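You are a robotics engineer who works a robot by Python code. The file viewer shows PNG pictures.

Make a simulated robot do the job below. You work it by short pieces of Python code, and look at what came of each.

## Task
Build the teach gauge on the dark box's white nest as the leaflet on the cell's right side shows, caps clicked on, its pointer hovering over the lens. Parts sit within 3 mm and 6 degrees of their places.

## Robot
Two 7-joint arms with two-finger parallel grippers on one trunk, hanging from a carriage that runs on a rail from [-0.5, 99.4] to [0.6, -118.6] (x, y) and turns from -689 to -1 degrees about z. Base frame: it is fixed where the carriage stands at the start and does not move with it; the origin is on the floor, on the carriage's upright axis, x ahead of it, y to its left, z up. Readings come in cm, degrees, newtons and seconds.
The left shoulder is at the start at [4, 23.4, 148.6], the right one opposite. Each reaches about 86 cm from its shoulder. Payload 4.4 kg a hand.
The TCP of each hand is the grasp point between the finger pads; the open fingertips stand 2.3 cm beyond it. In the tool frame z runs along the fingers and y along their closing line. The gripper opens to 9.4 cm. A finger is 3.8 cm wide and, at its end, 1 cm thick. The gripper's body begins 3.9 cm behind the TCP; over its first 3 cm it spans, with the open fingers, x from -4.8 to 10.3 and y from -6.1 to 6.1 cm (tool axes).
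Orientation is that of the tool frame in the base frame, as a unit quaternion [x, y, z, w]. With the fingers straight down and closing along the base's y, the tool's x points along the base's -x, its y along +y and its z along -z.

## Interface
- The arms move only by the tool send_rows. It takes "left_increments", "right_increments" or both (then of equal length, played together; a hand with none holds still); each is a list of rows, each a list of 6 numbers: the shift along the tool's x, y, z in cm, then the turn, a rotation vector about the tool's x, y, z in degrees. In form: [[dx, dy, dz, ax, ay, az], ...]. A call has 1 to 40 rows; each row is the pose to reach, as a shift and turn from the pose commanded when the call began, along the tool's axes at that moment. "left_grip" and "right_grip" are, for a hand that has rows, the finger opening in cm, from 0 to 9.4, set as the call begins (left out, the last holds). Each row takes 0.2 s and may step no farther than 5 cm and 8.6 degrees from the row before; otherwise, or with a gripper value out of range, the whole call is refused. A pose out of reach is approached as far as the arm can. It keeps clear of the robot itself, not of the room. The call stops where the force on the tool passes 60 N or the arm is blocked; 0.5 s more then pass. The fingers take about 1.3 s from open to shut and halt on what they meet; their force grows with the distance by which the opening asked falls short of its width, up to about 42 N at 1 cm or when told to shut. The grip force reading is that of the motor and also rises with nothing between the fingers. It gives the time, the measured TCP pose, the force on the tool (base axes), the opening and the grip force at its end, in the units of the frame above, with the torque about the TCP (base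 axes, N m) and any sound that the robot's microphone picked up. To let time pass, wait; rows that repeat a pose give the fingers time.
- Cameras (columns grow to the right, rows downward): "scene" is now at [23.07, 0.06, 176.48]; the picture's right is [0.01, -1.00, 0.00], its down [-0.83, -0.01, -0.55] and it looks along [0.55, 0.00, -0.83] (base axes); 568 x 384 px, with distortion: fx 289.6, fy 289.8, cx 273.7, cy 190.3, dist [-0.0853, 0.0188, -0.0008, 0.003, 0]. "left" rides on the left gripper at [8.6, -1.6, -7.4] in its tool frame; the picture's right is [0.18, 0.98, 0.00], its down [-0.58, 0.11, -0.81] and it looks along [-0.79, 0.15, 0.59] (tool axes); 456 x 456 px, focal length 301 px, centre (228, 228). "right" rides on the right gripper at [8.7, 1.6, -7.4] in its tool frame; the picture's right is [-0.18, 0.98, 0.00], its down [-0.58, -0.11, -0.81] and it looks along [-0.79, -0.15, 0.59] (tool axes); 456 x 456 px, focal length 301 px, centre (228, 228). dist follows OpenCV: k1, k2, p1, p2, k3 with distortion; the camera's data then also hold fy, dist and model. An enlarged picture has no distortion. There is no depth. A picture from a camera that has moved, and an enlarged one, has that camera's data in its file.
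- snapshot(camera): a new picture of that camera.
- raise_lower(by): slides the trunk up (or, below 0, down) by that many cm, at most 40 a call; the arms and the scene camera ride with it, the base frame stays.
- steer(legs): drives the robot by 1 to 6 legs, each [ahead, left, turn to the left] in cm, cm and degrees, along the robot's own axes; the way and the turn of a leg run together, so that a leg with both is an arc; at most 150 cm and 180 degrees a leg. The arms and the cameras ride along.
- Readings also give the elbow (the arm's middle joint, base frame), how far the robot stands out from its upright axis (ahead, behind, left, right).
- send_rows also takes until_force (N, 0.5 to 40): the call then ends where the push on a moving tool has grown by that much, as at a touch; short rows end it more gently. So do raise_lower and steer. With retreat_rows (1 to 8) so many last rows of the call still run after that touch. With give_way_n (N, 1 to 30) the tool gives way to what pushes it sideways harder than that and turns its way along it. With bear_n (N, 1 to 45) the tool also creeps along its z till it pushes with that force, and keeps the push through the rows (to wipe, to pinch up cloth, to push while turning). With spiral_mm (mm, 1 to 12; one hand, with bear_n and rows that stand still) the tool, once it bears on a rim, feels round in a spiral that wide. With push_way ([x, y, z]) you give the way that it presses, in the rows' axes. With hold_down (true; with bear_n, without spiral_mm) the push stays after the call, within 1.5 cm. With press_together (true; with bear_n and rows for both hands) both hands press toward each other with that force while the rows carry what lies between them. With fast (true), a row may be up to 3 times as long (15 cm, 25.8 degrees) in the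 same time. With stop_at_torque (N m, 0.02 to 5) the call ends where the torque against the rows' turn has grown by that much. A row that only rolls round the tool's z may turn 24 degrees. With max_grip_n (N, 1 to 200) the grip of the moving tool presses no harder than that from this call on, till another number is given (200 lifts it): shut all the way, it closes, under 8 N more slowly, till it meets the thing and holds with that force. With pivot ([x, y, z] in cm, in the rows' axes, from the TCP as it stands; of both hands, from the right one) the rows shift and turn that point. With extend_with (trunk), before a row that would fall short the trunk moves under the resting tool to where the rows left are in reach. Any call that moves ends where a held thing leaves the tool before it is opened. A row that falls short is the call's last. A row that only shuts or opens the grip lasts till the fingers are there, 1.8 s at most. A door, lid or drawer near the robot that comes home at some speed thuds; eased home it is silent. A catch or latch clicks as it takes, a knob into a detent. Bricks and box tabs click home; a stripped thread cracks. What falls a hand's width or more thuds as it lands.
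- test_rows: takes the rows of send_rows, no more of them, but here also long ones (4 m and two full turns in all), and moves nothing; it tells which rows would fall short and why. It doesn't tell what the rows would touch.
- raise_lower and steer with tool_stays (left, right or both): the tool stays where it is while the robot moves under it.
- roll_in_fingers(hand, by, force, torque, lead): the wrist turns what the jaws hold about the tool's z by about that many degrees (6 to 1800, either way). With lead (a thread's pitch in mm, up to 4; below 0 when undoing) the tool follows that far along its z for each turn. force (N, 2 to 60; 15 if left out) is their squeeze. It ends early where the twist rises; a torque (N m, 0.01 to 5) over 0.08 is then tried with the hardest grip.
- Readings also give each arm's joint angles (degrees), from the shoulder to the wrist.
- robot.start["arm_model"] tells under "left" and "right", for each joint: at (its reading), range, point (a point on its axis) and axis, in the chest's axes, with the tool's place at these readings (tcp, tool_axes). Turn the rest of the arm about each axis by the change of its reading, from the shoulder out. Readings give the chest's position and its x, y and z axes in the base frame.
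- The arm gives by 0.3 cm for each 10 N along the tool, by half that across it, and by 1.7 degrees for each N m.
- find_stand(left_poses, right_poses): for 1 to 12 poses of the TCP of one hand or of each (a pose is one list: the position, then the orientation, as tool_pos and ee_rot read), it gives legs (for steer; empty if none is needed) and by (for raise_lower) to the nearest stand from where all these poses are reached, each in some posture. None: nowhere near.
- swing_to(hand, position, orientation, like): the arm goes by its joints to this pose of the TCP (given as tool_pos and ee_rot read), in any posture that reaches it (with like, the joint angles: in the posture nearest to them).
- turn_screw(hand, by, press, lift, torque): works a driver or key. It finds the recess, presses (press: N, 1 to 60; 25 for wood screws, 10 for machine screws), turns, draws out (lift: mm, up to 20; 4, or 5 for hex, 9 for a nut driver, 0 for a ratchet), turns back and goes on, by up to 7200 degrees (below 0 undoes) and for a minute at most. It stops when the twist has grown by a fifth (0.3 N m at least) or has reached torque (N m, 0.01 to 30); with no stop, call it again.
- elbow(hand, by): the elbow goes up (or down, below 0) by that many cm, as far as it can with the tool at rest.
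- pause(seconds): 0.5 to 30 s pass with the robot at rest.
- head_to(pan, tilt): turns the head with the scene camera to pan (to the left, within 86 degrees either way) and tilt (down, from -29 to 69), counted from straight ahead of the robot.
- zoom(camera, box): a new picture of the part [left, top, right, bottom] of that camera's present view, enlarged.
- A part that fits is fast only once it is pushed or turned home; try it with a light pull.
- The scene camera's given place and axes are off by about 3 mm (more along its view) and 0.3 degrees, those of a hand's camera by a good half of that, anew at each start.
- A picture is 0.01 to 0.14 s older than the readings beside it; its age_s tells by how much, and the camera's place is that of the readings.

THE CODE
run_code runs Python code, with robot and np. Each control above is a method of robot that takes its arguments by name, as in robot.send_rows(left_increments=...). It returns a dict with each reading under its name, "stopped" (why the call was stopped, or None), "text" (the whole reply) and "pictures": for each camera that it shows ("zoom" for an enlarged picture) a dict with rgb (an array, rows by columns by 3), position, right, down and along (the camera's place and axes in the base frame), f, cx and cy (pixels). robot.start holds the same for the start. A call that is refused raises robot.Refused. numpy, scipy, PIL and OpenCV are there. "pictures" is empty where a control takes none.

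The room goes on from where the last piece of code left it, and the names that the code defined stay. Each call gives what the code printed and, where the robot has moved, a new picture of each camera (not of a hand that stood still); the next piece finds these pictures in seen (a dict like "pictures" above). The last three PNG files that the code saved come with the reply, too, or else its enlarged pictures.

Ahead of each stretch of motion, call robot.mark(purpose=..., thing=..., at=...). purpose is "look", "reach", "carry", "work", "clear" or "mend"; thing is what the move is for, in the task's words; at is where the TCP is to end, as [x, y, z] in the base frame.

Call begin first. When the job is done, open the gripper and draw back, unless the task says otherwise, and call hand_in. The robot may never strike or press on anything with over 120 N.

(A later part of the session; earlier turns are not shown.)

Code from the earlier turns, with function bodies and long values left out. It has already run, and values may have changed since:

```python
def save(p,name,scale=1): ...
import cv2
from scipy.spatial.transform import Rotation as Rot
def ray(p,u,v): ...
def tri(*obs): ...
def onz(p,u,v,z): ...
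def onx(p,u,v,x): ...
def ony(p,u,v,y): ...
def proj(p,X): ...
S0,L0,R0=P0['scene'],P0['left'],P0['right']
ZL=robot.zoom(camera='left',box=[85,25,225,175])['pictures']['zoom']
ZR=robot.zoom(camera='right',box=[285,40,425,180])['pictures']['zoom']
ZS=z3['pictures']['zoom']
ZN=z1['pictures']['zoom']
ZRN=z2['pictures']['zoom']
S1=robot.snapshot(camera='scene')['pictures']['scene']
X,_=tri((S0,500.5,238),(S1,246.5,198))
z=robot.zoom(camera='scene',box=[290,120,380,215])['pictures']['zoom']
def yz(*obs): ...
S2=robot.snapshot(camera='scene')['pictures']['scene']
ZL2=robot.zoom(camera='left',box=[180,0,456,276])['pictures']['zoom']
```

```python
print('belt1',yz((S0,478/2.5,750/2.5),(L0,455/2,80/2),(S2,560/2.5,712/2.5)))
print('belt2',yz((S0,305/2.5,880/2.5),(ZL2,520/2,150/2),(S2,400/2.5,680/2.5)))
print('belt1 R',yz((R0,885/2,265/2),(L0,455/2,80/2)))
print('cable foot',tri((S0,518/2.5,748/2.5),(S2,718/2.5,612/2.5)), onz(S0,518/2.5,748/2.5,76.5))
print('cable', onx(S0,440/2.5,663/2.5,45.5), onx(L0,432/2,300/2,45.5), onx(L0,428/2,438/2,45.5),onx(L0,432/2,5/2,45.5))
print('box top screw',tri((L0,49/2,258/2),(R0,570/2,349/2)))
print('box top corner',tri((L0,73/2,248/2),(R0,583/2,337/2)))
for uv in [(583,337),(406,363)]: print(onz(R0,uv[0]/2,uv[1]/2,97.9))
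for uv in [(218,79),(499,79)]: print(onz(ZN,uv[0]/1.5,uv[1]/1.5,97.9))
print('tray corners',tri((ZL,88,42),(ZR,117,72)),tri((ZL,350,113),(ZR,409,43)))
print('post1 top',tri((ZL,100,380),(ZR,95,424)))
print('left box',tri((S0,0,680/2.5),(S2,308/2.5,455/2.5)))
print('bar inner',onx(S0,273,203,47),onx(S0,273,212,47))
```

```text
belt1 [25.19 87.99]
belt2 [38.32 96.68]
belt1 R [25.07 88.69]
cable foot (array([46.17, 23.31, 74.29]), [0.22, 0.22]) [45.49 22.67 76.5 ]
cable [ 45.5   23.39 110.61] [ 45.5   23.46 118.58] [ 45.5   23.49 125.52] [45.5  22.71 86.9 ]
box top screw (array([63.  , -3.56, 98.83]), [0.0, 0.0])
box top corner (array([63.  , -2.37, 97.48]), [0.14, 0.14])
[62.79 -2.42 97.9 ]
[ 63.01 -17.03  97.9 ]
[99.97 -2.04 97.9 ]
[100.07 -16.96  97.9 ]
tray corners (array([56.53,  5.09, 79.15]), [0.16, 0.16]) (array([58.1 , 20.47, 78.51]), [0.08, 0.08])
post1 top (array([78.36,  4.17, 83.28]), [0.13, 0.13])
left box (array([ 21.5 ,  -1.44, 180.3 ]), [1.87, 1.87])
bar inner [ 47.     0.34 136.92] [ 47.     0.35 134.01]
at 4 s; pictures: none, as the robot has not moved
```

```python
from scipy.optimize import least_squares
AM=robot.start['arm_model']
def Rz(a): return Rot.from_euler('z',a,degrees=True).as_matrix()
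def fk(q,hand='left'):
    m=AM[hand];R=np.eye(3);t=np.zeros(3);pts=[];axs=[]
    for i in range(7):
        p=np.array(m['point'][i]);a=np.array(m['axis'][i]);a=a/np.linalg.norm(a)
        pts.append(R@p+t);axs.append(R@a)
        Ri=cv2.Rodrigues(a*np.radians(q[i]-m['at'][i]))[0]
        t=t+R@(p-Ri@p);R=R@Ri
    return R@np.array(m['tcp'])+t,R@np.array(m['tool_axes']).T,np.array(pts),np.array(axs)
def fkw(q,st,hand='left'):
    c=np.array(st[:3]);H=Rz(st[3]);p,R,pts,axs=fk(q,hand)
    return H@p+c,H@R,pts@H.T+c,axs@H.T
RD=np.diag([-1.,1,-1])
def ori(yaw,tilt=0): return Rz(yaw)@Rot.from_euler('y',-tilt,degrees=True).as_matrix()@RD
def ik(p,R,st,q0,hand='left',ez=None,w=0.002):
    rg=np.array(AM[hand]['range'])
    def f(q):
        a,B,pts,_=fkw(q,st,hand)
        e=[a-p,30*cv2.Rodrigues(B@R.T)[0].ravel(),w*(q-q0)]
        if ez is not None: e.append([0.03*(pts[3][2]-ez)])
        return np.concatenate(e)
    s=least_squares(f,np.clip(q0,rg[:,0]+.1,rg[:,1]-.1),bounds=(rg[:,0],rg[:,1]))
    return s.x,np.linalg.norm(s.fun[:6])
BOX=dict(bar=([44.6,-30,126],[53,80,250]),post=([44.6,-55,0],[55,-30,250]),cable=([45.2,22.6,76],[45.9,23.8,126]),conv=([-60,23.2,70],[200,72,89]),conv2=([-60,36,70],[200,72,97]),box=([63,-17,76],[100,-2.2,98]),table=([44.6,-55,0],[150,72,76.5]),leaf1=([38,-50,104],[44,-37,134]),leaf2=([33,-64,104],[40,-50,134]),leaf3=([28.5,-77,104],[35,-64,134]))
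def clear(q,st,hand='left'):
    p,R,pts,axs=fkw(q,st,hand);sh,el,wr=pts[1],pts[3],pts[5]
    ua=-axs[2] if hand=='left' else axs[2]
    sp=[(sh,9,'sh'),(el,6.5,'el'),(wr,5.5,'wr')]+[(sh+ua*d,6-d/18,'ua') for d in range(10,36,4)]+[(wr+(pts[4]-wr)*t,4,'fa') for t in np.linspace(0.2,1.2,8)]
    out={}
    for k,(lo,hi) in BOX.items():
        out[k]=min((round(float(np.linalg.norm(c-np.clip(c,lo,hi))-r),1),n) for c,r,n in sp)
    return sorted([(v[0],k,v[1]) for k,v in out.items()])[:2]
print(onz(ZL,238,411,83.3),onz(ZL,253,321,82.5),onz(S1,440,220,0),onz(S1,360,187,0),onz(S1,505,255,0))
KP=dict(post1=([78.4,4.2,83],-90),post2=([78.5,15.3,83],-8),bar=([65,10.2,81.5],-98),cap1=([59.5,13.6,81.5],0),cap2=([68.4,18.9,81.5],90),ring=([71,7.2,81.8],0),up1=([59.5,13.6,100],0),p3=([78,-5.7,103],0),p1=([84.6,-5.7,111],0))
for hd in [-45,-55,-65]:
  for y in [-22,-28,-34]:
    st=[0.1,y,111,hd];print('---',st)
    for k,(p,yaw) in KP.items():
        q,e=ik(np.array(p),ori(yaw),st,np.array([90,90,-90,60,90,-90,0.]),ez=111)
        print(k,round(e,2),q.round(0),fkw(q,st)[2][3].round(0),clear(q,st))
```

```text
] [ 36.  19. 111.] [(-0.4, 'cable', 'fa'), (6.9, 'box', 'wr')]
cap1 0.0 [  87.  122. -111.   99.   88.  -66.   22.] [ 31.  22. 111.] [(-0.7, 'cable', 'fa'), (7.5, 'conv', 'wr')]
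cap2 0.0 [  84.  109. -111.   71.  102.  -65.   94.] [ 39.  18. 111.] [(-2.0, 'cable', 'fa'), (4.2, 'conv', 'wr')]
ring 0.0 [  82.  102. -106.   81.   96.  -66.   22.] [ 42.  16. 111.] [(1.0, 'cable', 'el'), (3.9, 'box', 'wr')]
up1 0.0 [ 91. 126. -82. 102.  91. -99.  21.] [ 28.  22. 111.] [(-0.7, 'cable', 'fa'), (6.3, 'bar', 'wr')]
p3 0.0 [  94.   87.  -81.   74.   86. -103.   32.] [ 49.   8. 112.] [(7.6, 'bar', 'el'), (8.1, 'cable', 'el')]
p1 0.0 [  98.   69.  -62.   42.   64. -115.   13.] [ 55.  -2. 115.] [(4.9, 'bar', 'el'), (12.2, 'box', 'el')]
--- [0.1, -34, 111, -45]
post1 0.0 [  77.   91. -102.   56.  105.  -69.  -83.] [ 47.   5. 110.] [(1.0, 'box', 'wr'), (9.7, 'bar', 'el')]
post2 0.02 [  64.   83. -105.   23.  128.  -73.  -29.] [ 50.   1. 107.] [(7.4, 'conv', 'wr'), (8.9, 'box', 'fa')]
bar 0.0 [  86.  115. -111.   84.   95.  -66.  -85.] [ 35.  14. 111.] [(3.7, 'cable', 'fa'), (6.9, 'box', 'wr')]
cap1 0.0 [  87.  124. -111.   90.   92.  -66.   10.] [ 30.  16. 111.] [(2.3, 'cable', 'fa'), (7.5, 'conv', 'wr')]
cap2 0.0 [  83.  107. -115.   59.  110.  -64.   82.] [ 39.  12. 111.] [(2.9, 'cable', 'fa'), (4.2, 'conv', 'wr')]
ring 0.0 [  83.  104. -109.   74.  100.  -66.   12.] [ 41.  10. 111.] [(3.9, 'box', 'wr'), (6.3, 'cable', 'el')]
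up1 0.0 [ 91. 128. -82.  93.  90. -99.  11.] [ 27.  16. 111.] [(2.3, 'cable', 'fa'), (6.3, 'bar', 'wr')]
p3 0.0 [  97.   91.  -82.   70.   85. -104.   24.] [ 48.   4. 112.] [(7.8, 'bar', 'el'), (11.8, 'cable', 'el')]
p1 0.01 [  99.   70.  -57.   35.   56. -115.    3.] [ 54.  -7. 115.] [(4.5, 'bar', 'el'), (12.7, 'box', 'el')]
--- [0.1, -22, 111, -55]
post1 0.0 [  83.  102. -106.   73.   99.  -68.  -66.] [ 49.  14. 111.] [(1.0, 'box', 'wr'), (3.1, 'cable', 'el')]
post2 0.0 [  84.  105. -111.   59.  106.  -68.   -3.] [ 48.  15. 111.] [(1.3, 'cable', 'el'), (7.4, 'conv', 'wr')]
bar 0.0 [  87.  124. -111.   99.   88.  -66.  -68.] [ 38.  22. 111.] [(-2.6, 'cable', 'fa'), (6.9, 'box', 'wr')]
cap1 0.0 [  87.  134. -112.  105.   85.  -67.   27.] [ 32.  24. 111.] [(-2.1, 'cable', 'fa'), (7.5, 'conv', 'wr')]
cap2 0.0 [  86.  122. -112.   80.   96.  -65.  101.] [ 39.  22. 111.] [(-3.5, 'cable', 'fa'), (4.2, 'conv', 'wr')]
ring 0.0 [  86.  114. -110.   89.   92.  -66.   29.] [ 43.  19. 111.] [(-2.3, 'cable', 'el'), (3.9, 'box', 'wr')]
up1 0.0 [ 91. 138. -81. 109.  92. -99.  26.] [ 29.  25. 111.] [(-2.2, 'cable', 'fa'), (6.3, 'bar', 'wr')]
p3 0.0 [  97.   98.  -82.   81.   87. -105.   38.] [ 51.  11. 111.] [(6.0, 'cable', 'el'), (8.3, 'bar', 'el')]
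p1 0.0 [ 110.   82.  -80.   54.   74. -115.   23.] [ 56.   3. 114.] [(5.6, 'bar', 'el'), (12.0, 'box', 'el')]
--- [0.1, -28, 111, -55]
post1 0.0 [  84.  105. -109.   66.  102.  -68.  -76.] [ 48.   9. 111.] [(1.0, 'box', 'wr'), (7.5, 'cable', 'el')]
post2 0.0 [  84.  103. -117.   46.  115.  -68.  -16.] [ 48.   8. 110.] [(7.4, 'conv', 'wr'), (7.9, 'cable', 'el')]
bar 0.0 [  87.  127. -112.   92.   91.  -66.  -79.] [ 36.  17. 111.] [(1.5, 'cable', 'fa'), (6.9, 'box', 'wr')]
cap1 0.0 [  88.  136. -112.   97.   89.  -66.   16.] [ 30.  19. 111.] [(0.8, 'cable', 'fa'), (7.5, 'conv', 'wr')]
cap2 0.0 [  86.  122. -114.   70.  102.  -65.   90.] [ 39.  16. 111.] [(-0.1, 'cable', 'fa'), (4.2, 'conv', 'wr')]
ring 0.0 [  86.  117. -111.   82.   95.  -66.   19.] [ 42.  14. 111.] [(2.9, 'cable', 'el'), (3.9, 'box', 'wr')]
up1 0.0 [ 91. 140. -82. 101.  91. -99.  16.] [ 28.  19. 111.] [(0.9, 'cable', 'fa'), (6.3, 'bar', 'wr')]
p3 0.0 [  95.  102.  -80.   78.   86. -105.   30.] [ 49.   8. 111.] [(8.4, 'bar', 'el'), (8.9, 'cable', 'el')]
p1 0.01 [ 125.   85.  -94.   50.   71. -115.   15.] [ 55.  -1. 114.] [(5.3, 'bar', 'el'), (11.8, 'box', 'el')]
--- [0.1, -34, 111, -55]
post1 0.0 [  85.  105. -112.   57.  106.  -68.  -86.] [ 48.   3. 110.] [(1.0, 'box', 'wr'), (9.1, 'bar', 'el')]
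post2 0.21 [  72.   92. -147.   23.  164.  -68.  -39.] [ 52.  -2. 108.] [(7.5, 'conv', 'wr'), (7.6, 'box', 'fa')]
bar 0.0 [  88.  128. -113.   83.   95.  -66.  -90.] [ 35.  11. 111.] [(5.5, 'cable', 'fa'), (6.9, 'box', 'wr')]
cap1 0.0 [  88.  137. -113.   88.   93.  -66.    5.] [ 30.  13. 111.] [(3.8, 'cable', 'fa'), (7.5, 'conv', 'wr')]
cap2 0.0 [  86.  120. -119.   56.  111.  -65.   76.] [ 40.   9. 111.] [(4.2, 'conv', 'wr'), (5.0, 'cable', 'fa')]
ring 0.0 [  86.  118. -112.   74.   99.  -66.    8.] [ 41.   8. 111.] [(3.9, 'box', 'wr'), (8.0, 'cable', 'fa')]
up1 0.0 [ 91. 141. -81.  91.  90. -99.   5.] [ 27.  13. 111.] [(3.8, 'cable', 'fa'), (6.3, 'bar', 'wr')]
p3 0.0 [  92.  106.  -77.   74.   85. -104.   22.] [ 48.   3. 111.] [(8.0, 'bar', 'el'), (12.0, 'leaf1', 'sh')]
p1 0.01 [ 140.   86. -105.   42.   65. -115.    5.] [ 54.  -6. 115.] [(4.9, 'bar', 'el'), (12.0, 'leaf1', 'sh')]
--- [0.1, -22, 111, -65]
post1 0.0 [  87.  116. -110.   73.   98.  -69.  -70.] [ 49.  12. 111.] [(1.0, 'box', 'wr'), (4.8, 'cable', 'el')]
post2 0.0 [  87.  118. -115.   57.  107.  -68.   -8.] [ 48.  12. 110.] [(3.9, 'cable', 'el'), (7.4, 'conv', 'wr')]
bar 0.0 [  88.  138. -112.   97.   89.  -66.  -74.] [ 37.  19. 111.] [(-0.5, 'cable', 'fa'), (6.9, 'box', 'wr')]
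cap1 0.0 [  86.  147. -113.  103.   88.  -64.   21.] [ 31.  21. 112.] [(-0.4, 'cable', 'fa'), (7.5, 'conv', 'wr')]
cap2 0.0 [  87.  135. -114.   77.   98.  -65.   95.] [ 38.  19. 111.] [(-2.3, 'cable', 'fa'), (4.2, 'conv', 'wr')]
ring 0.0 [  87.  128. -111.   88.   93.  -66.   24.] [ 42.  16. 111.] [(0.2, 'cable', 'el'), (3.9, 'box', 'wr')]
up1 1.3 [ 106.  147.  -77.  104.   82. -115.   19.] [ 32.  20. 103.] [(-0.3, 'cable', 'fa'), (6.9, 'bar', 'wr')]
p3 0.0 [  93.  113.  -78.   84.   87. -105.   35.] [ 50.  10. 111.] [(6.9, 'cable', 'el'), (8.4, 'bar', 'el')]
p1 0.01 [  73.   99.  -45.   57.   76. -115.   22.] [ 56.   2. 114.] [(5.7, 'bar', 'el'), (11.8, 'box', 'el')]
--- [0.1, -28, 111, -65]
post1 0.0 [  87.  118. -112.   66.  102.  -69.  -80.] [ 48.   7. 110.] [(1.0, 'box', 'wr'), (9.0, 'bar', 'el')]
post2 0.0 [  89.  115. -122.   41.  117.  -69.  -22.] [ 49.   5. 110.] [(7.4, 'conv', 'wr'), (10.0, 'bar', 'el')]
bar 0.0 [  88.  140. -113.   89.   92.  -66.  -85.] [ 35.  14. 111.] [(3.7, 'cable', 'fa'), (6.9, 'box', 'wr')]
cap1 0.01 [  82.  147. -116.   94.   95.  -60.    9.] [ 31.  15. 114.] [(2.7, 'cable', 'fa'), (7.5, 'conv', 'wr')]
cap2 0.0 [  87.  134. -117.   65.  105.  -65.   83.] [ 39.  12. 111.] [(2.5, 'cable', 'fa'), (4.2, 'conv', 'wr')]
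ring 0.0 [  87.  130. -112.   81.   96.  -66.   14.] [ 41.  11. 111.] [(3.9, 'box', 'wr'), (5.6, 'cable', 'el')]
up1 2.05 [ 106.  147.  -75.   93.   78. -115.    7.] [ 32.  14. 104.] [(3.0, 'cable', 'fa'), (7.4, 'bar', 'wr')]
p3 0.0 [  92.  117.  -77.   80.   86. -105.   27.] [ 49.   6. 111.] [(8.3, 'bar', 'el'), (10.4, 'cable', 'el')]
p1 0.01 [  77.  101.  -47.   52.   73. -115.   13.] [ 55.  -2. 114.] [(5.4, 'bar', 'el'), (11.7, 'box', 'el')]
--- [0.1, -34, 111, -65]
post1 0.0 [  88.  118. -115.   55.  107.  -69.  -91.] [ 48.   1. 110.] [(1.0, 'box', 'wr'), (8.6, 'leaf1', 'sh')]
post2 0.8 [ 121.  110. -111.   10.   80.  -81.  -40.] [ 52.  -5. 105.] [(3.9, 'box', 'fa'), (7.8, 'conv', 'wr')]
bar 0.0 [  88.  141. -114.   79.   97.  -66.  -96.] [ 35.   8. 111.] [(6.9, 'box', 'wr'), (7.9, 'cable', 'fa')]
cap1 0.01 [  83.  147. -117.   83.  100.  -61.   -3.] [ 31.   9. 113.] [(5.8, 'cable', 'fa'), (7.5, 'conv', 'wr')]
cap2 0.0 [  88.  129. -124.   49.  116.  -65.   68.] [ 42.   5. 110.] [(4.2, 'conv', 'wr'), (8.0, 'cable', 'fa')]
ring 0.0 [  88.  131. -114.   71.  101.  -66.    2.] [ 41.   5. 111.] [(3.9, 'box', 'wr'), (8.6, 'leaf1', 'sh')]
up1 1.57 [ 106.  147.  -72.   83.   72. -115.   -5.] [ 32.   8. 104.] [(6.1, 'cable', 'fa'), (7.1, 'bar', 'wr')]
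p3 0.0 [  92.  120.  -76.   74.   84. -105.   18.] [ 47.   1. 111.] [(8.4, 'bar', 'el'), (8.6, 'leaf1', 'sh')]
p1 0.01 [  76.  102.  -42.   43.   66. -115.    2.] [ 54.  -7. 115.] [(5.0, 'bar', 'el'), (8.6, 'leaf1', 'sh')]
at 4 s; pictures: none, as the robot has not moved
```

```python
from scipy.spatial.transform import Slerp
from scipy.interpolate import PchipInterpolator
ST=dict(robot.start)
def upd(r):
    ST.update({k:v for k,v in r.items() if k!='pictures'});return r
def pose(h='left'): return np.array(ST[h+'_tool_pos'],float),Rot.from_quat(ST[h+'_ee_rot']).as_matrix()
def stand():
    c=ST['chest position'];return [c[0],c[1],c[2],ST['robot x, y, heading'][2]]
def ypr(R):
    return Rot.from_matrix(R@RD.T).as_euler('ZYX',degrees=True).round(2)
def show(r,h='left'):
    upd(r);p,R=pose(h)
    print('t',r.get('clock'),'stopped',r['stopped'],'| pos',p,'ypr',ypr(R),'F',r[h+'_force'],'M',r[h+'_moment'],'w',r[h+'_width'],'gf',r[h+'_finger_force'])
    print('  q',r[h+'_joint angles'],'el',r[h+'_elbow'],'stand',stand(),clear(np.array(r[h+'_joint angles']),stand(),h))
    known=('clock','left_','right_','trunk travel','robot x','stands out','chest','head pan','at ')
    for l in r['text'].splitlines():
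        if not l.startswith(known) or 'mean' in l: print('  >',l)
def path(wps,h='left',step=3.5,astep=8.0,n=None,ease=True):
    p0,R0_=pose(h);P=[p0]+[np.array(w[0],float) for w in wps];Rs=[R0_]
    for w in wps: Rs.append(Rs[-1] if w[1] is None else w[1])
    s=[0]
    for i in range(1,len(P)):
        ang=np.degrees(Rot.from_matrix(Rs[i]@Rs[i-1].T).magnitude())
        s.append(s[-1]+max(np.linalg.norm(P[i]-P[i-1])/step,ang/astep,1e-3))
    fp=PchipInterpolator(s,np.array(P));fr=Slerp(s,Rot.from_matrix(Rs))
    N=n or max(2,int(np.ceil(s[-1]))+(2 if ease else 0))
    v=np.ones(N)
    if ease and N>=4: v[0]=v[-1]=1/3;v[1]=v[-2]=2/3
    u=np.minimum(np.cumsum(v)/v.sum()*s[-1],s[-1])
    return [(fp(t),fr(t).as_matrix()) for t in u]
def rows(ps,h='left'):
    p0,R0_=pose(h)
    return [[float(x) for x in np.r_[R0_.T@(p-p0),np.degrees(Rot.from_matrix(R0_.T@R).as_rotvec())]] for p,R in ps]
def go(wps,h='left',grip=None,step=3.5,astep=8.0,n=None,ease=True,**kw):
    a={h+'_increments':rows(path(wps,h,step,astep,n,ease),h)}
    if grip is not None:a[h+'_grip']=grip
    r=robot.send_rows(**a,**kw);show(r,h);return r
print(onz(ZL,238,411,83.3),onz(ZL,253,321,82.5),onz(S1,440,220,0),onz(S1,360,187,0),onz(S1,505,255,0))
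w=[([22,-16,106],None)]
t=robot.test_rows(right_increments=rows(path(w,'right'),'right'));print(t)
```

```text
[79.67 14.24 83.3 ] [71.79 15.17 82.5 ] [ -32.86 -180.9     0.  ] [  32.79 -185.12    0.  ] [ -80.22 -170.46    0.  ]
{'stopped': None, 'text': 'every row is in reach', 'every row is in reach': '', 'pictures': {}}
at 4 s; pictures: scene
```

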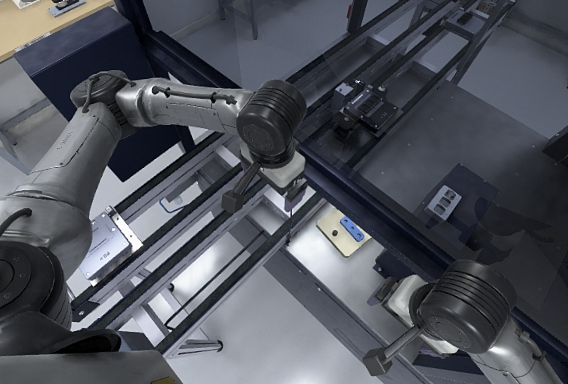

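```python
robot.mark(purpose='clear',thing='right arm, away from the leaflet',at=[22,-13,106])
r=go([([22,-13,106],None)],'right',step=3)
```

```text
t 6.5 stopped None | pos [ 22.04 -12.92 105.8 ] ypr [-0.11  0.11 -0.11] F [-0.1, 0.3, -0.8] M [0.0, -0.02, 0.03] w 9.43 gf 0.0
  q [40.8, 40.7, -97.3, 133.4, 35.9, -88.8, 96.0] el [23.49, -45.51, 125.32] stand [-0.02, -0.09, 148.56, -0.1] [(4.0, 'leaf2', 'el'), (8.0, 'leaf1', 'el')]
  > right joints allow a turn about the tool's z of: [160.0, -310.0]
at 7 s; pictures: scene, right
```

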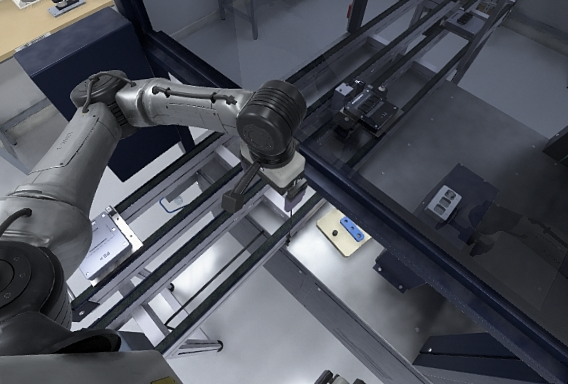

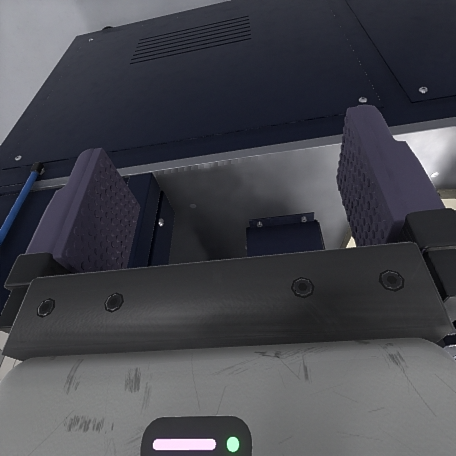

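```python
BOX['conv2']=([-60,36,70],[200,72,92])
robot.mark(purpose='clear',thing='right arm, away from the leaflet',at=[22,-13,106])
r=robot.elbow(hand='right',by=-8);show(r,'right')
assert r['right_elbow'][0]<19
robot.mark(purpose='reach',thing='stand at the cell opening for the teach gauge parts',at=[38.6,-4,95])
r=robot.steer(legs=[[0.18,-27,0]]);show(r)
assert r['stopped'] is None
S3=robot.snapshot(camera='scene')['pictures']['scene']
L3=robot.snapshot(camera='left')['pictures']['left']
```

```text
t 8.1 stopped None | pos [ 22.32 -12.88 106.07] ypr [-0.11  0.11 -0.11] F [0.9, 0.2, -0.1] M [0.01, 0.01, 0.01] w 9.43 gf 0.1
  q [9.3, 35.9, -61.8, 133.4, 25.3, -103.5, 71.4] el [10.7, -43.15, 117.23] stand [-0.01, -0.09, 148.55, -0.1] [(17.0, 'leaf2', 'el'), (17.3, 'bar', 'wr')]
t 10.3 stopped None | pos [ 38.57  -3.98 130.17] ypr [0.11 0.   0.  ] F [1.4, -0.9, 0.8] M [0.02, -0.02, -0.01] w 9.4 gf 0.2
  q [59.5, 53.5, -57.9, 131.8, 81.0, -106.6, 72.1] el [25.89, 25.11, 137.58] stand [0.07, -27.14, 148.62, -0.1] [(0.5, 'bar', 'wr'), (15.5, 'cable', 'fa')]
at 10 s; pictures: scene, right, left
```

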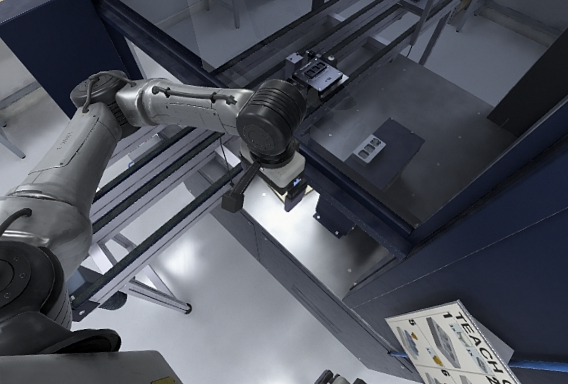

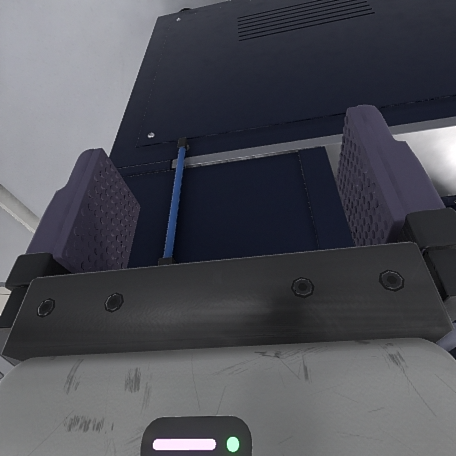

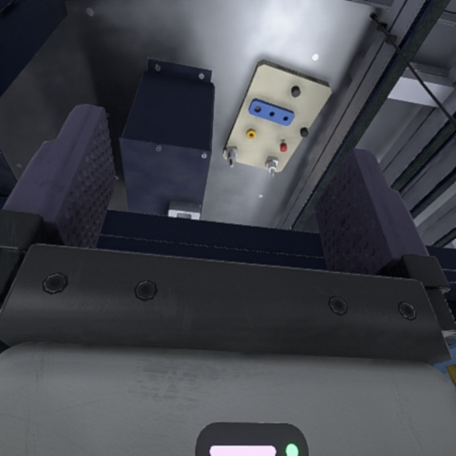

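```python
def xz(*obs):
    A=[];b=[]
    for p,u,v in obs:
        o,d=ray(p,u,v);n=np.array([d[2],-d[0]]);n/=np.linalg.norm(n);A.append(n);b.append(n@o[[0,2]])
    return np.linalg.lstsq(np.array(A),np.array(b),rcond=None)[0].round(2)
print('bar edge',xz((ZS,250,144.5),(L0,250/2,423/2),(L3,230,223)), ST['stands out'])
def Z(cam,box): return robot.zoom(camera=cam,box=[float(b) for b in box])['pictures']['zoom']
def ZA(cam,X,half=38):
    p=robot.snapshot(camera=cam)['pictures'][cam];u,v=proj(p,X);H,W=p['rgb'].shape[:2]
    hw=half*W/H;u=np.clip(u,hw,W-hw);v=np.clip(v,half,H-half)
    return Z(cam,[u-hw,v-half,u+hw,v+half])
ZL3a=Z('left',[218,115,294,191]);save(ZL3a,'z1.png',2)
ZL3b=Z('left',[242,75,318,151]);save(ZL3b,'z2.png',2)
ZS3=ZA('scene',[81.3,-5.7,100.5],32);save(ZS3,'z3.png',2)
```

```text
bar edge [ 44.33 126.62] [43.3, 9.4, 59.7, 51.0]
at 10 s; pictures: z1.png, z2.png, z3.png
```

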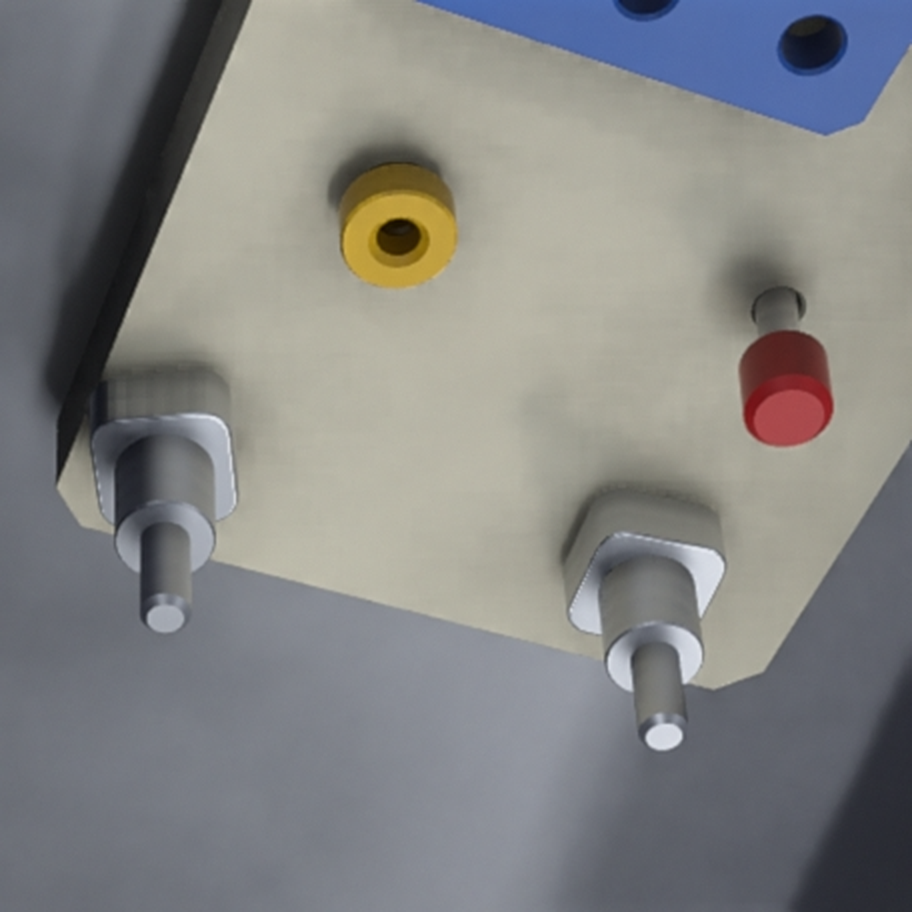

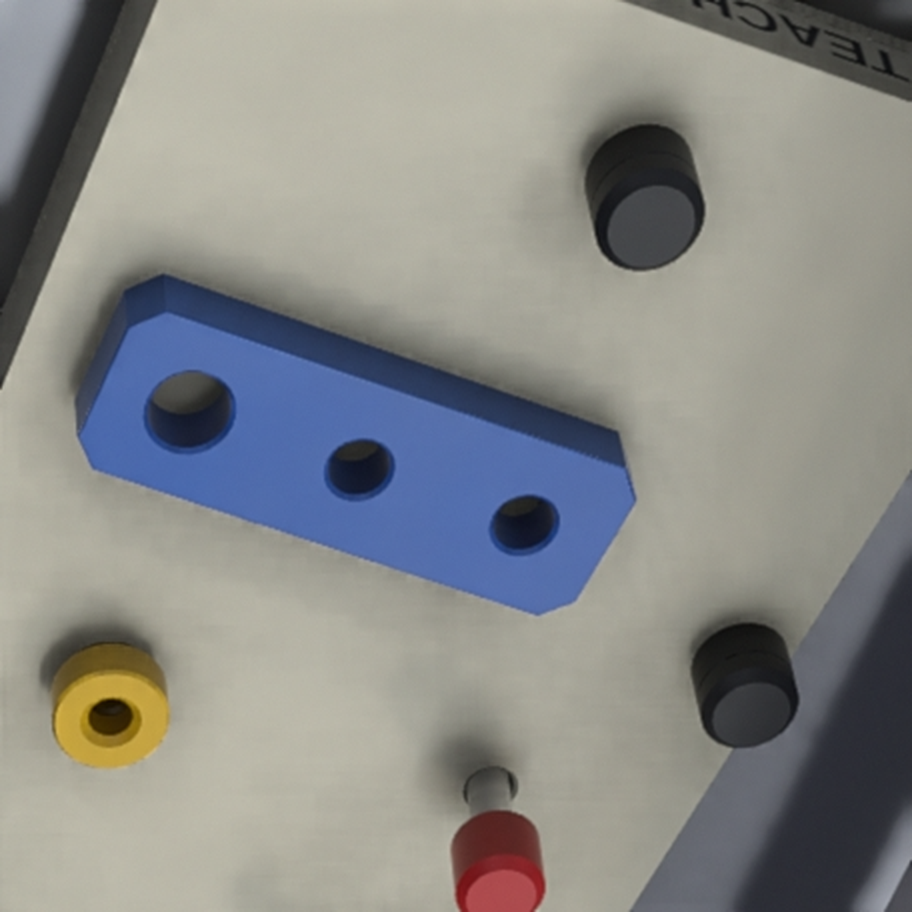

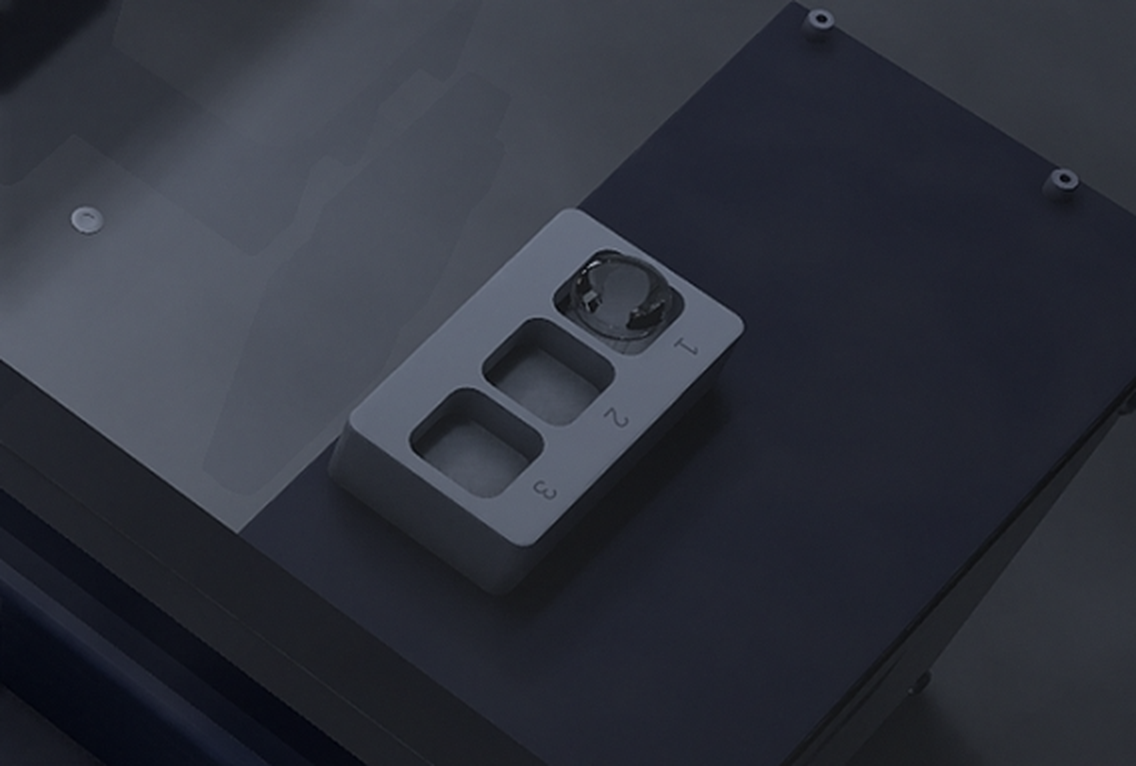

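```python
def T2(*obs): return tri(*[(p,u/s,v/s) for p,u,v,s in obs])
print('post1 top',T2((ZL3a,165,617,2),(ZR,95,424,1)))
print('post2 top',T2((ZL3a,663,736,2),(ZL,238,410,1)))
print('ptr top',T2((ZL3a,787,416,2),(ZL,253,321,1)))
print('ptr hole',T2((ZL3a,778,306,2),(ZL,259,296,1)))
print('ring top',T2((ZL3a,399,240,2),(ZL,143,274,1),(ZR,140,301,1)))
print('cap1',T2((ZL3b,650,226,2),(ZL,234,130,1),(ZR,276,112,1)))
print('cap2',T2((ZL3b,752,714,2),(ZL,312,271,1),(ZR,342,238,1)))
print('big',T2((ZL3b,190,411,2),(ZL,131,186,1),(ZR,144,212,1)))
print('mid',T2((ZL3b,359,469,2),(ZL,183,202,1),(ZR,200,211,1)))
print('end',T2((ZL3b,524,525,2),(ZL,233,218,1)))
print('p3',T2((ZS3,477,442,2),(ZN,302,385,1.5),(ZRN,363,363,1.5)))
print('p2',T2((ZS3,549,372,2),(ZN,298,328,1.5),(ZRN,371,441,1.5)))
print('p1',T2((ZS3,619,302,2),(ZN,296,272,1.5)))
robot.mark(purpose='reach',thing='posts on the tray',at=[36,7,95])
r=go([([36,7,130.2],ori(0))],step=3)
r=robot.raise_lower(by=-35);show(r)
```

```text
post1 top (array([79.37,  4.54, 82.04]), [0.12, 0.12])
post2 top (array([77.9 , 14.48, 85.09]), [0.02, 0.02])
ptr top (array([71.68, 15.18, 82.63]), [0.01, 0.01])
ptr hole (array([71.51, 15.25, 79.71]), [0.12, 0.12])
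ring top (array([70.77,  7.31, 80.39]), [0.14, 0.09, 0.16])
cap1 (array([59.49, 13.63, 80.52]), [0.18, 0.05, 0.18])
cap2 (array([68.18, 18.96, 80.66]), [0.19, 0.08, 0.2])
big (array([64.34,  7.06, 80.39]), [0.17, 0.1, 0.16])
mid (array([64.85, 10.31, 80.4 ]), [0.15, 0.07, 0.14])
end (array([65.14, 13.57, 80.82]), [0.05, 0.05])
p3 (array([ 77.78,  -5.58, 100.9 ]), [0.29, 0.1, 0.21])
p2 (array([ 81.07,  -5.54, 100.9 ]), [0.26, 0.05, 0.21])
p1 (array([ 83.51,  -5.51, 102.07]), [0.03, 0.03])
t 11.9 stopped None | pos [ 35.87   7.02 130.31] ypr [0.11 0.   0.  ] F [-0.6, 0.1, 0.2] M [-0.02, 0.01, 0.0] w 9.4 gf 0.0
  q [57.6, 75.6, -57.9, 133.4, 84.8, -95.6, 55.3] el [15.13, 32.0, 143.68] stand [0.03, -27.19, 148.51, 0.2] [(3.3, 'bar', 'wr'), (21.7, 'cable', 'fa')]
  > left joints allow a turn about the tool's z of: [220.0, -110.0]
t 16.7 stopped None | pos [36.    7.04 95.31] ypr [0.11 0.   0.  ] F [0.7, 0.7, 0.1] M [-0.02, -0.01, 0.03] w 9.4 gf 0.2
  q [57.5, 75.6, -57.9, 133.4, 84.6, -95.6, 55.4] el [14.76, 31.94, 108.67] stand [0.24, -27.11, 113.62, 0.2] [(10.6, 'conv2', 'el'), (11.3, 'bar', 'wr')]
at 17 s; pictures: scene, right, left
```

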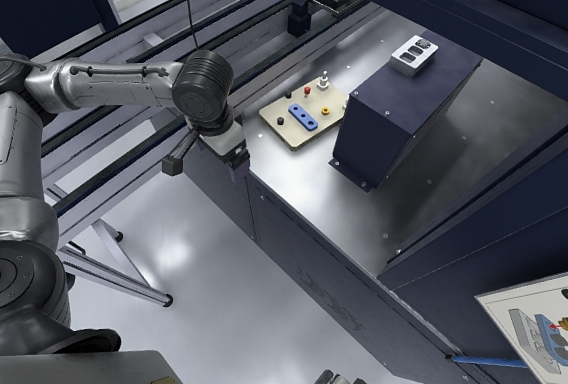

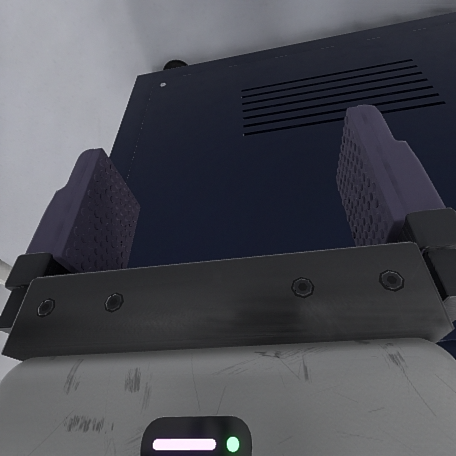

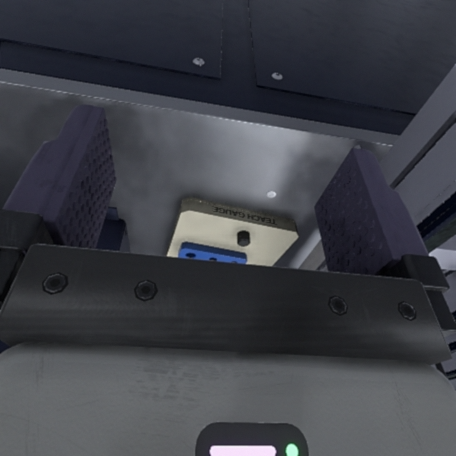

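```python
S4=robot.snapshot(camera='scene')['pictures']['scene']
ZS4n=ZA('scene',[81.3,-5.7,100.5],32);save(ZS4n,'z1.png',2)
ZS4t=ZA('scene',[68,11,80],42);save(ZS4t,'z2.png',2)
ZL4=Z('left',[170,170,300,300]);save(ZL4,'z3.png',2)
```

```text
at 17 s; pictures: z1.png, z2.png, z3.png
```

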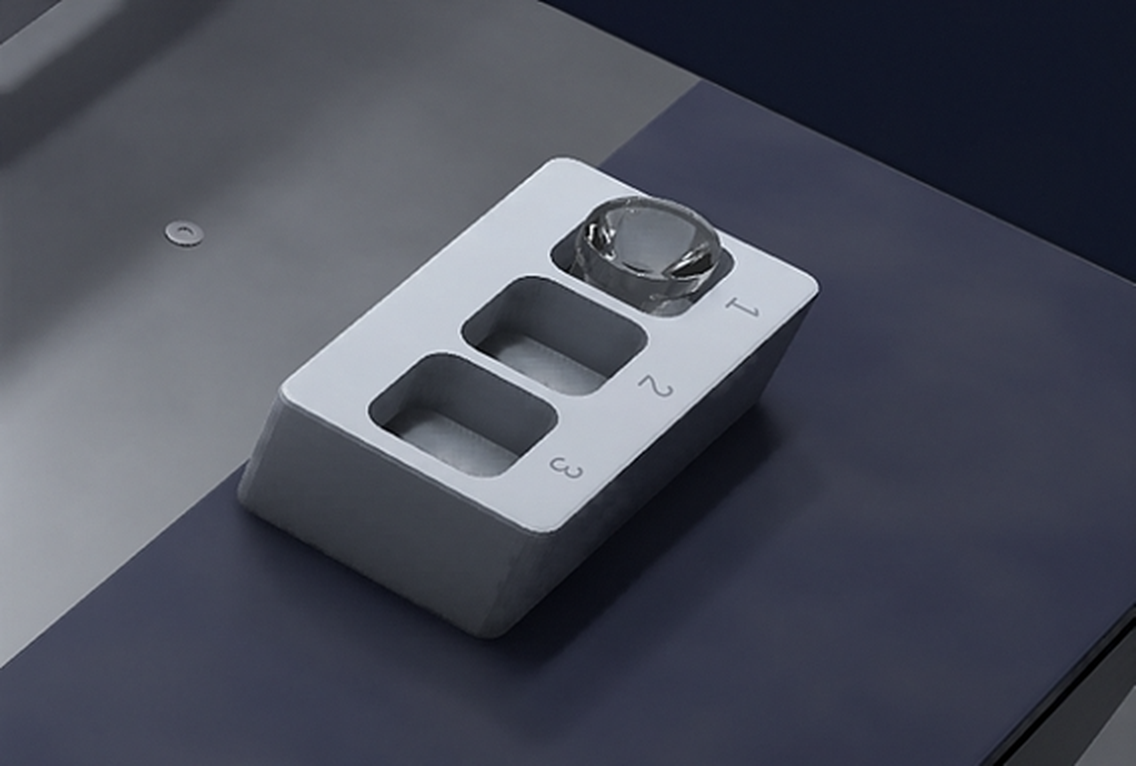

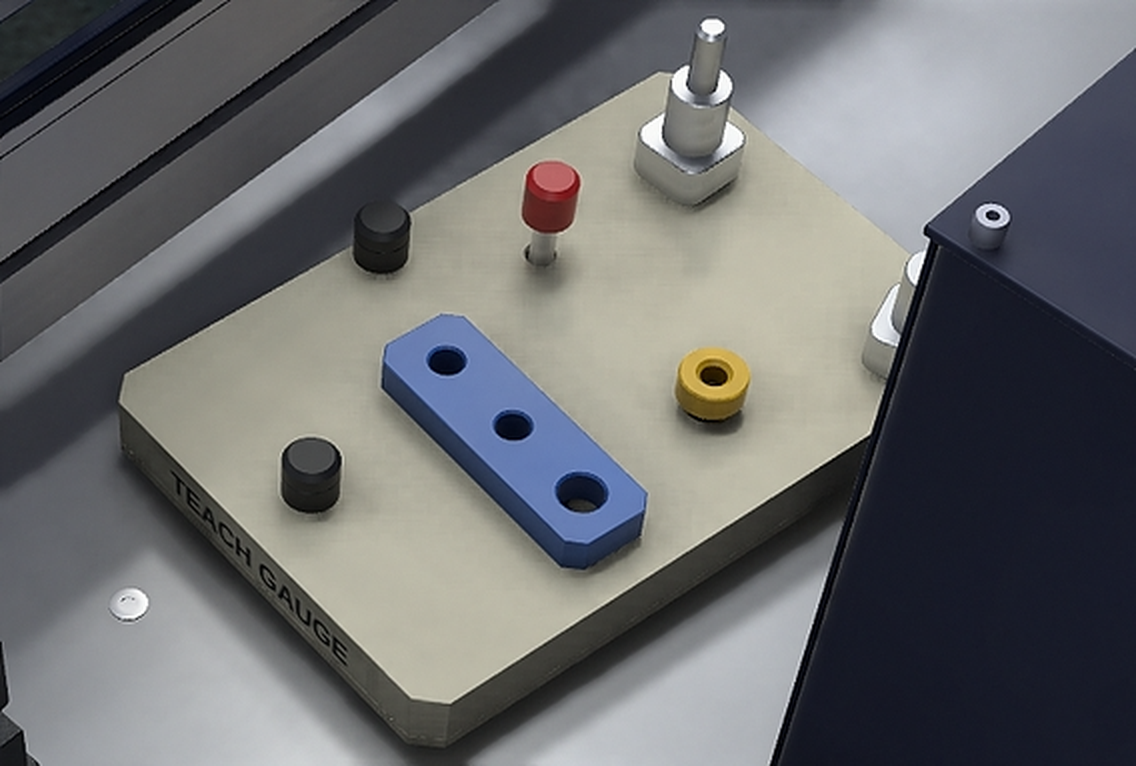

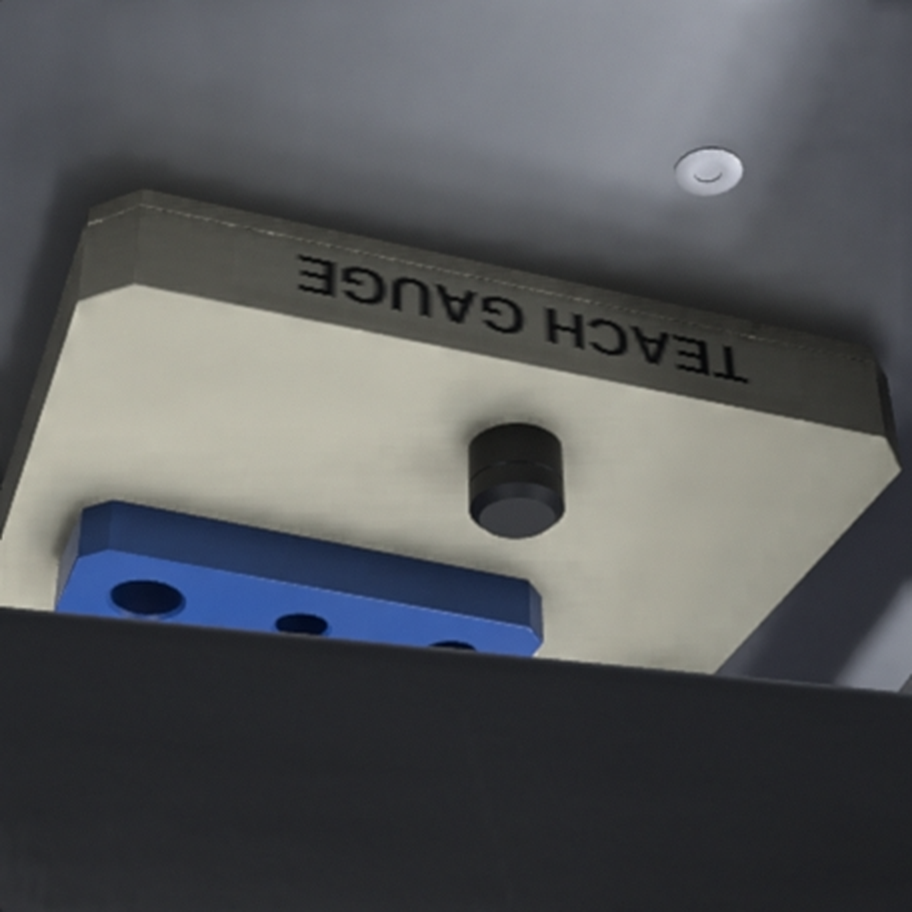

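```python
print('post2 top',T2((ZL3a,663,736,2),(ZL,238,410,1),(ZS4t,712,26,2)))
print('post2 shoulder',T2((ZL3a,654,659,2),(ZS4t,701,85,2)))
print('ptr top',T2((ZL3a,787,416,2),(ZL,253,321,1),(ZS4t,553,176,2)))
print('ptr hole',T2((ZL3a,778,306,2),(ZL,259,296,1),(ZS4t,541,254,2)))
print('ring top',T2((ZL3a,399,240,2),(ZL,143,274,1),(ZR,140,301,1),(ZS4t,714,374,2)))
print('cap1',T2((ZL3b,650,226,2),(ZL,234,130,1),(ZR,276,112,1),(ZS4t,311,456,2),(ZL4,518,518,2)))
print('cap2',T2((ZL3b,752,714,2),(ZL,312,271,1),(ZR,342,238,1),(ZS4t,383,215,2)))
print('big',T2((ZL3b,190,411,2),(ZL,131,186,1),(ZR,144,212,1),(ZS4t,582,491,2),(ZL4,147,598,2)))
print('mid',T2((ZL3b,359,469,2),(ZL,183,202,1),(ZR,200,211,1),(ZS4t,513,424,2),(ZL4,302,625,2)))
print('end',T2((ZL3b,524,525,2),(ZL,233,218,1),(ZS4t,446,359,2)))
print('tray corner',T2((ZL4,134,284,2),(ZS4t,412,698,2),(ZR,134,58,1),(ZL,107,32,1)))
print('screw',T2((ZL4,709,171,2),(ZS4t,129,604,2),(L0,172.5,28,1),(R0,384.5,27,1)))
print('p3',T2((ZS3,477,442,2),(ZN,302,385,1.5),(ZRN,363,363,1.5),(ZS4n,463,414,2)))
print('p2',T2((ZS3,549,372,2),(ZN,298,328,1.5),(ZRN,371,441,1.5),(ZS4n,555,336,2)))
robot.mark(purpose='reach',thing='posts on the tray',at=[60,8,99])
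r=go([([60,8,99],ori(0))],step=3.5,grip=4.0)
```

```text
post2 top (array([77.65, 14.45, 85.63]), [0.24, 0.17, 0.36])
post2 shoulder (array([76.47, 13.76, 84.77]), [0.22, 0.22])
ptr top (array([71.42, 15.15, 83.25]), [0.24, 0.18, 0.35])
ptr hole (array([71.4 , 15.22, 80.11]), [0.27, 0.07, 0.28])
ring top (array([70.49,  7.31, 81.  ]), [0.13, 0.12, 0.36, 0.43])
cap1 (array([59.23, 13.55, 81.24]), [0.08, 0.16, 0.39, 0.43, 0.1])
cap2 (array([67.83, 18.85, 81.4 ]), [0.1, 0.14, 0.44, 0.46])
big (array([64.18,  7.07, 80.86]), [0.16, 0.09, 0.31, 0.48, 0.14])
mid (array([64.69, 10.3 , 80.85]), [0.13, 0.08, 0.29, 0.48, 0.16])
end (array([65.01, 13.55, 81.31]), [0.22, 0.12, 0.28])
tray corner (array([55.86,  6.1 , 79.52]), [0.17, 0.39, 0.32, 0.2])
screw (array([53.64, 15.82, 77.28]), [0.11, 0.35, 0.08, 0.29])
p3 (array([ 77.22,  -5.56, 101.66]), [0.15, 0.06, 0.49, 0.36])
p2 (array([ 80.52,  -5.53, 101.61]), [0.13, 0.01, 0.47, 0.35])
t 19.0 stopped None | pos [60.08  7.82 98.99] ypr [-0.    0.23 -0.11] F [-0.3, -0.6, 0.2] M [-0.04, -0.01, 0.0] w 3.95 gf 0.1
  q [73.9, 46.1, -60.8, 81.7, 76.2, -105.4, 30.8] el [31.17, 21.19, 107.37] stand [0.07, -27.2, 113.44, 0.2] [(1.2, 'cable', 'fa'), (7.5, 'bar', 'wr')]
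  > left joints allow a turn about the tool's z of: [200.0, -140.0]
at 19 s; pictures: scene, left
```

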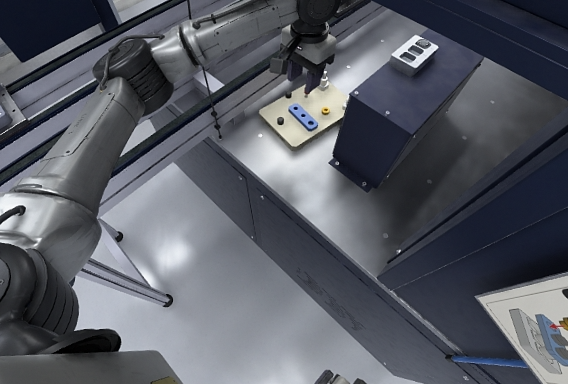

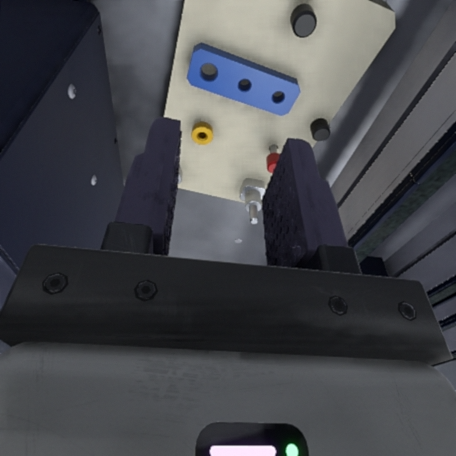

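```python
z=Z('scene',[120,0,340,150]);save(z,'z1.png',2)
L5=robot.snapshot(camera='left')['pictures']['left'];P5=pose()
ZL5a=Z('left',[175,0,340,165]);save(ZL5a,'z2.png',2)
ZL5b=Z('left',[212,140,302,230]);save(ZL5b,'z3.png',2)
q=np.array(ST['left_joint angles']);print(fkw(q,stand())[2].round(1),fkw(q,stand())[0])
for y,hd in [(-33,0),(-33,-15),(-33,-30),(-33,-45),(-33,-55)]:
    st=[0.1,y,113.5,hd]
    for ez in (103,108,113):
        q2,e=ik(pose()[0],ori(0),st,q,ez=ez);print(st,round(e,2),q2.round(0),fkw(q2,st)[2][3].round(0),clear(q2,st))
        if ez==108:qn=q2
    q=qn
```

```text
[[  4.  -11.  113.4]
 [  4.   -3.8 113.4]
 [ 11.4   4.4 111.3]
 [ 31.2  21.4 107.2]
 [ 41.5  18.8 109.2]
 [ 59.9   7.9 115. ]
 [ 59.9   7.9 109.5]] [59.83629878  7.91233541 98.80691105]
[0.1, -33, 113.5, 0] 0.0 [  65.   45.  -42.   77.   65. -113.   20.] [ 30.  15. 104.] [(4.9, 'cable', 'fa'), (7.4, 'bar', 'wr')]
[0.1, -33, 113.5, 0] 0.0 [  74.   50.  -61.   77.   76. -104.   23.] [ 30.  17. 108.] [(3.8, 'cable', 'fa'), (7.4, 'bar', 'wr')]
[0.1, -33, 113.5, 0] 0.0 [ 86.  53. -81.  77.  86. -96.  24.] [ 29.  18. 112.] [(3.4, 'cable', 'fa'), (7.4, 'bar', 'wr')]
[0.1, -33, 113.5, -15] 0.0 [  43.   67.  -22.   91.   72. -112.   25.] [ 31.  18. 104.] [(3.1, 'cable', 'fa'), (7.4, 'bar', 'wr')]
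[0.1, -33, 113.5, -15] 0.0 [  57.   74.  -46.   91.   81. -103.   28.] [ 30.  20. 109.] [(2.2, 'cable', 'fa'), (7.4, 'bar', 'wr')]
[0.1, -33, 113.5, -15] 0.0 [ 78.  77. -72.  91.  87. -96.  28.] [ 30.  20. 112.] [(2.0, 'cable', 'fa'), (7.4, 'bar', 'wr')]
[0.1, -33, 113.5, -30] 0.0 [ 141.  106. -125.   99.   80. -107.   26.] [ 31.  19. 106.] [(2.7, 'cable', 'fa'), (7.4, 'bar', 'wr')]
[0.1, -33, 113.5, -30] 0.0 [ 109.  102. -102.   99.   87.  -97.   27.] [ 30.  20. 111.] [(2.3, 'cable', 'fa'), (7.4, 'bar', 'wr')]
[0.1, -33, 113.5, -30] 0.0 [ 82. 102. -81.  99.  92. -91.  27.] [ 30.  20. 115.] [(2.3, 'cable', 'fa'), (6.9, 'bar', 'fa')]
[0.1, -33, 113.5, -45] 0.0 [ 120.  126.  -95.  103.   76. -113.   20.] [ 30.  15. 103.] [(4.9, 'cable', 'fa'), (7.4, 'bar', 'wr')]
[0.1, -33, 113.5, -45] 0.0 [ 106.  125.  -92.  103.   83. -103.   22.] [ 29.  17. 108.] [(4.3, 'cable', 'fa'), (7.4, 'bar', 'wr')]
[0.1, -33, 113.5, -45] 0.0 [ 93. 125. -88. 103.  89. -95.  22.] [ 29.  17. 113.] [(4.1, 'cable', 'fa'), (7.4, 'bar', 'fa')]
[0.1, -33, 113.5, -55] 0.0 [ 114.  139.  -86.  102.   76. -113.   14.] [ 30.  12. 103.] [(6.7, 'cable', 'fa'), (7.4, 'bar', 'wr')]
[0.1, -33, 113.5, -55] 0.0 [ 103.  139.  -86.  102.   83. -104.   16.] [ 29.  14. 108.] [(6.2, 'cable', 'fa'), (7.4, 'bar', 'wr')]
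[0.1, -33, 113.5, -55] 0.0 [ 92. 140. -87. 102.  89. -94.  17.] [ 28.  14. 113.] [(6.0, 'cable', 'fa'), (7.4, 'bar', 'fa')]
at 19 s; pictures: z1.png, z2.png, z3.png
```

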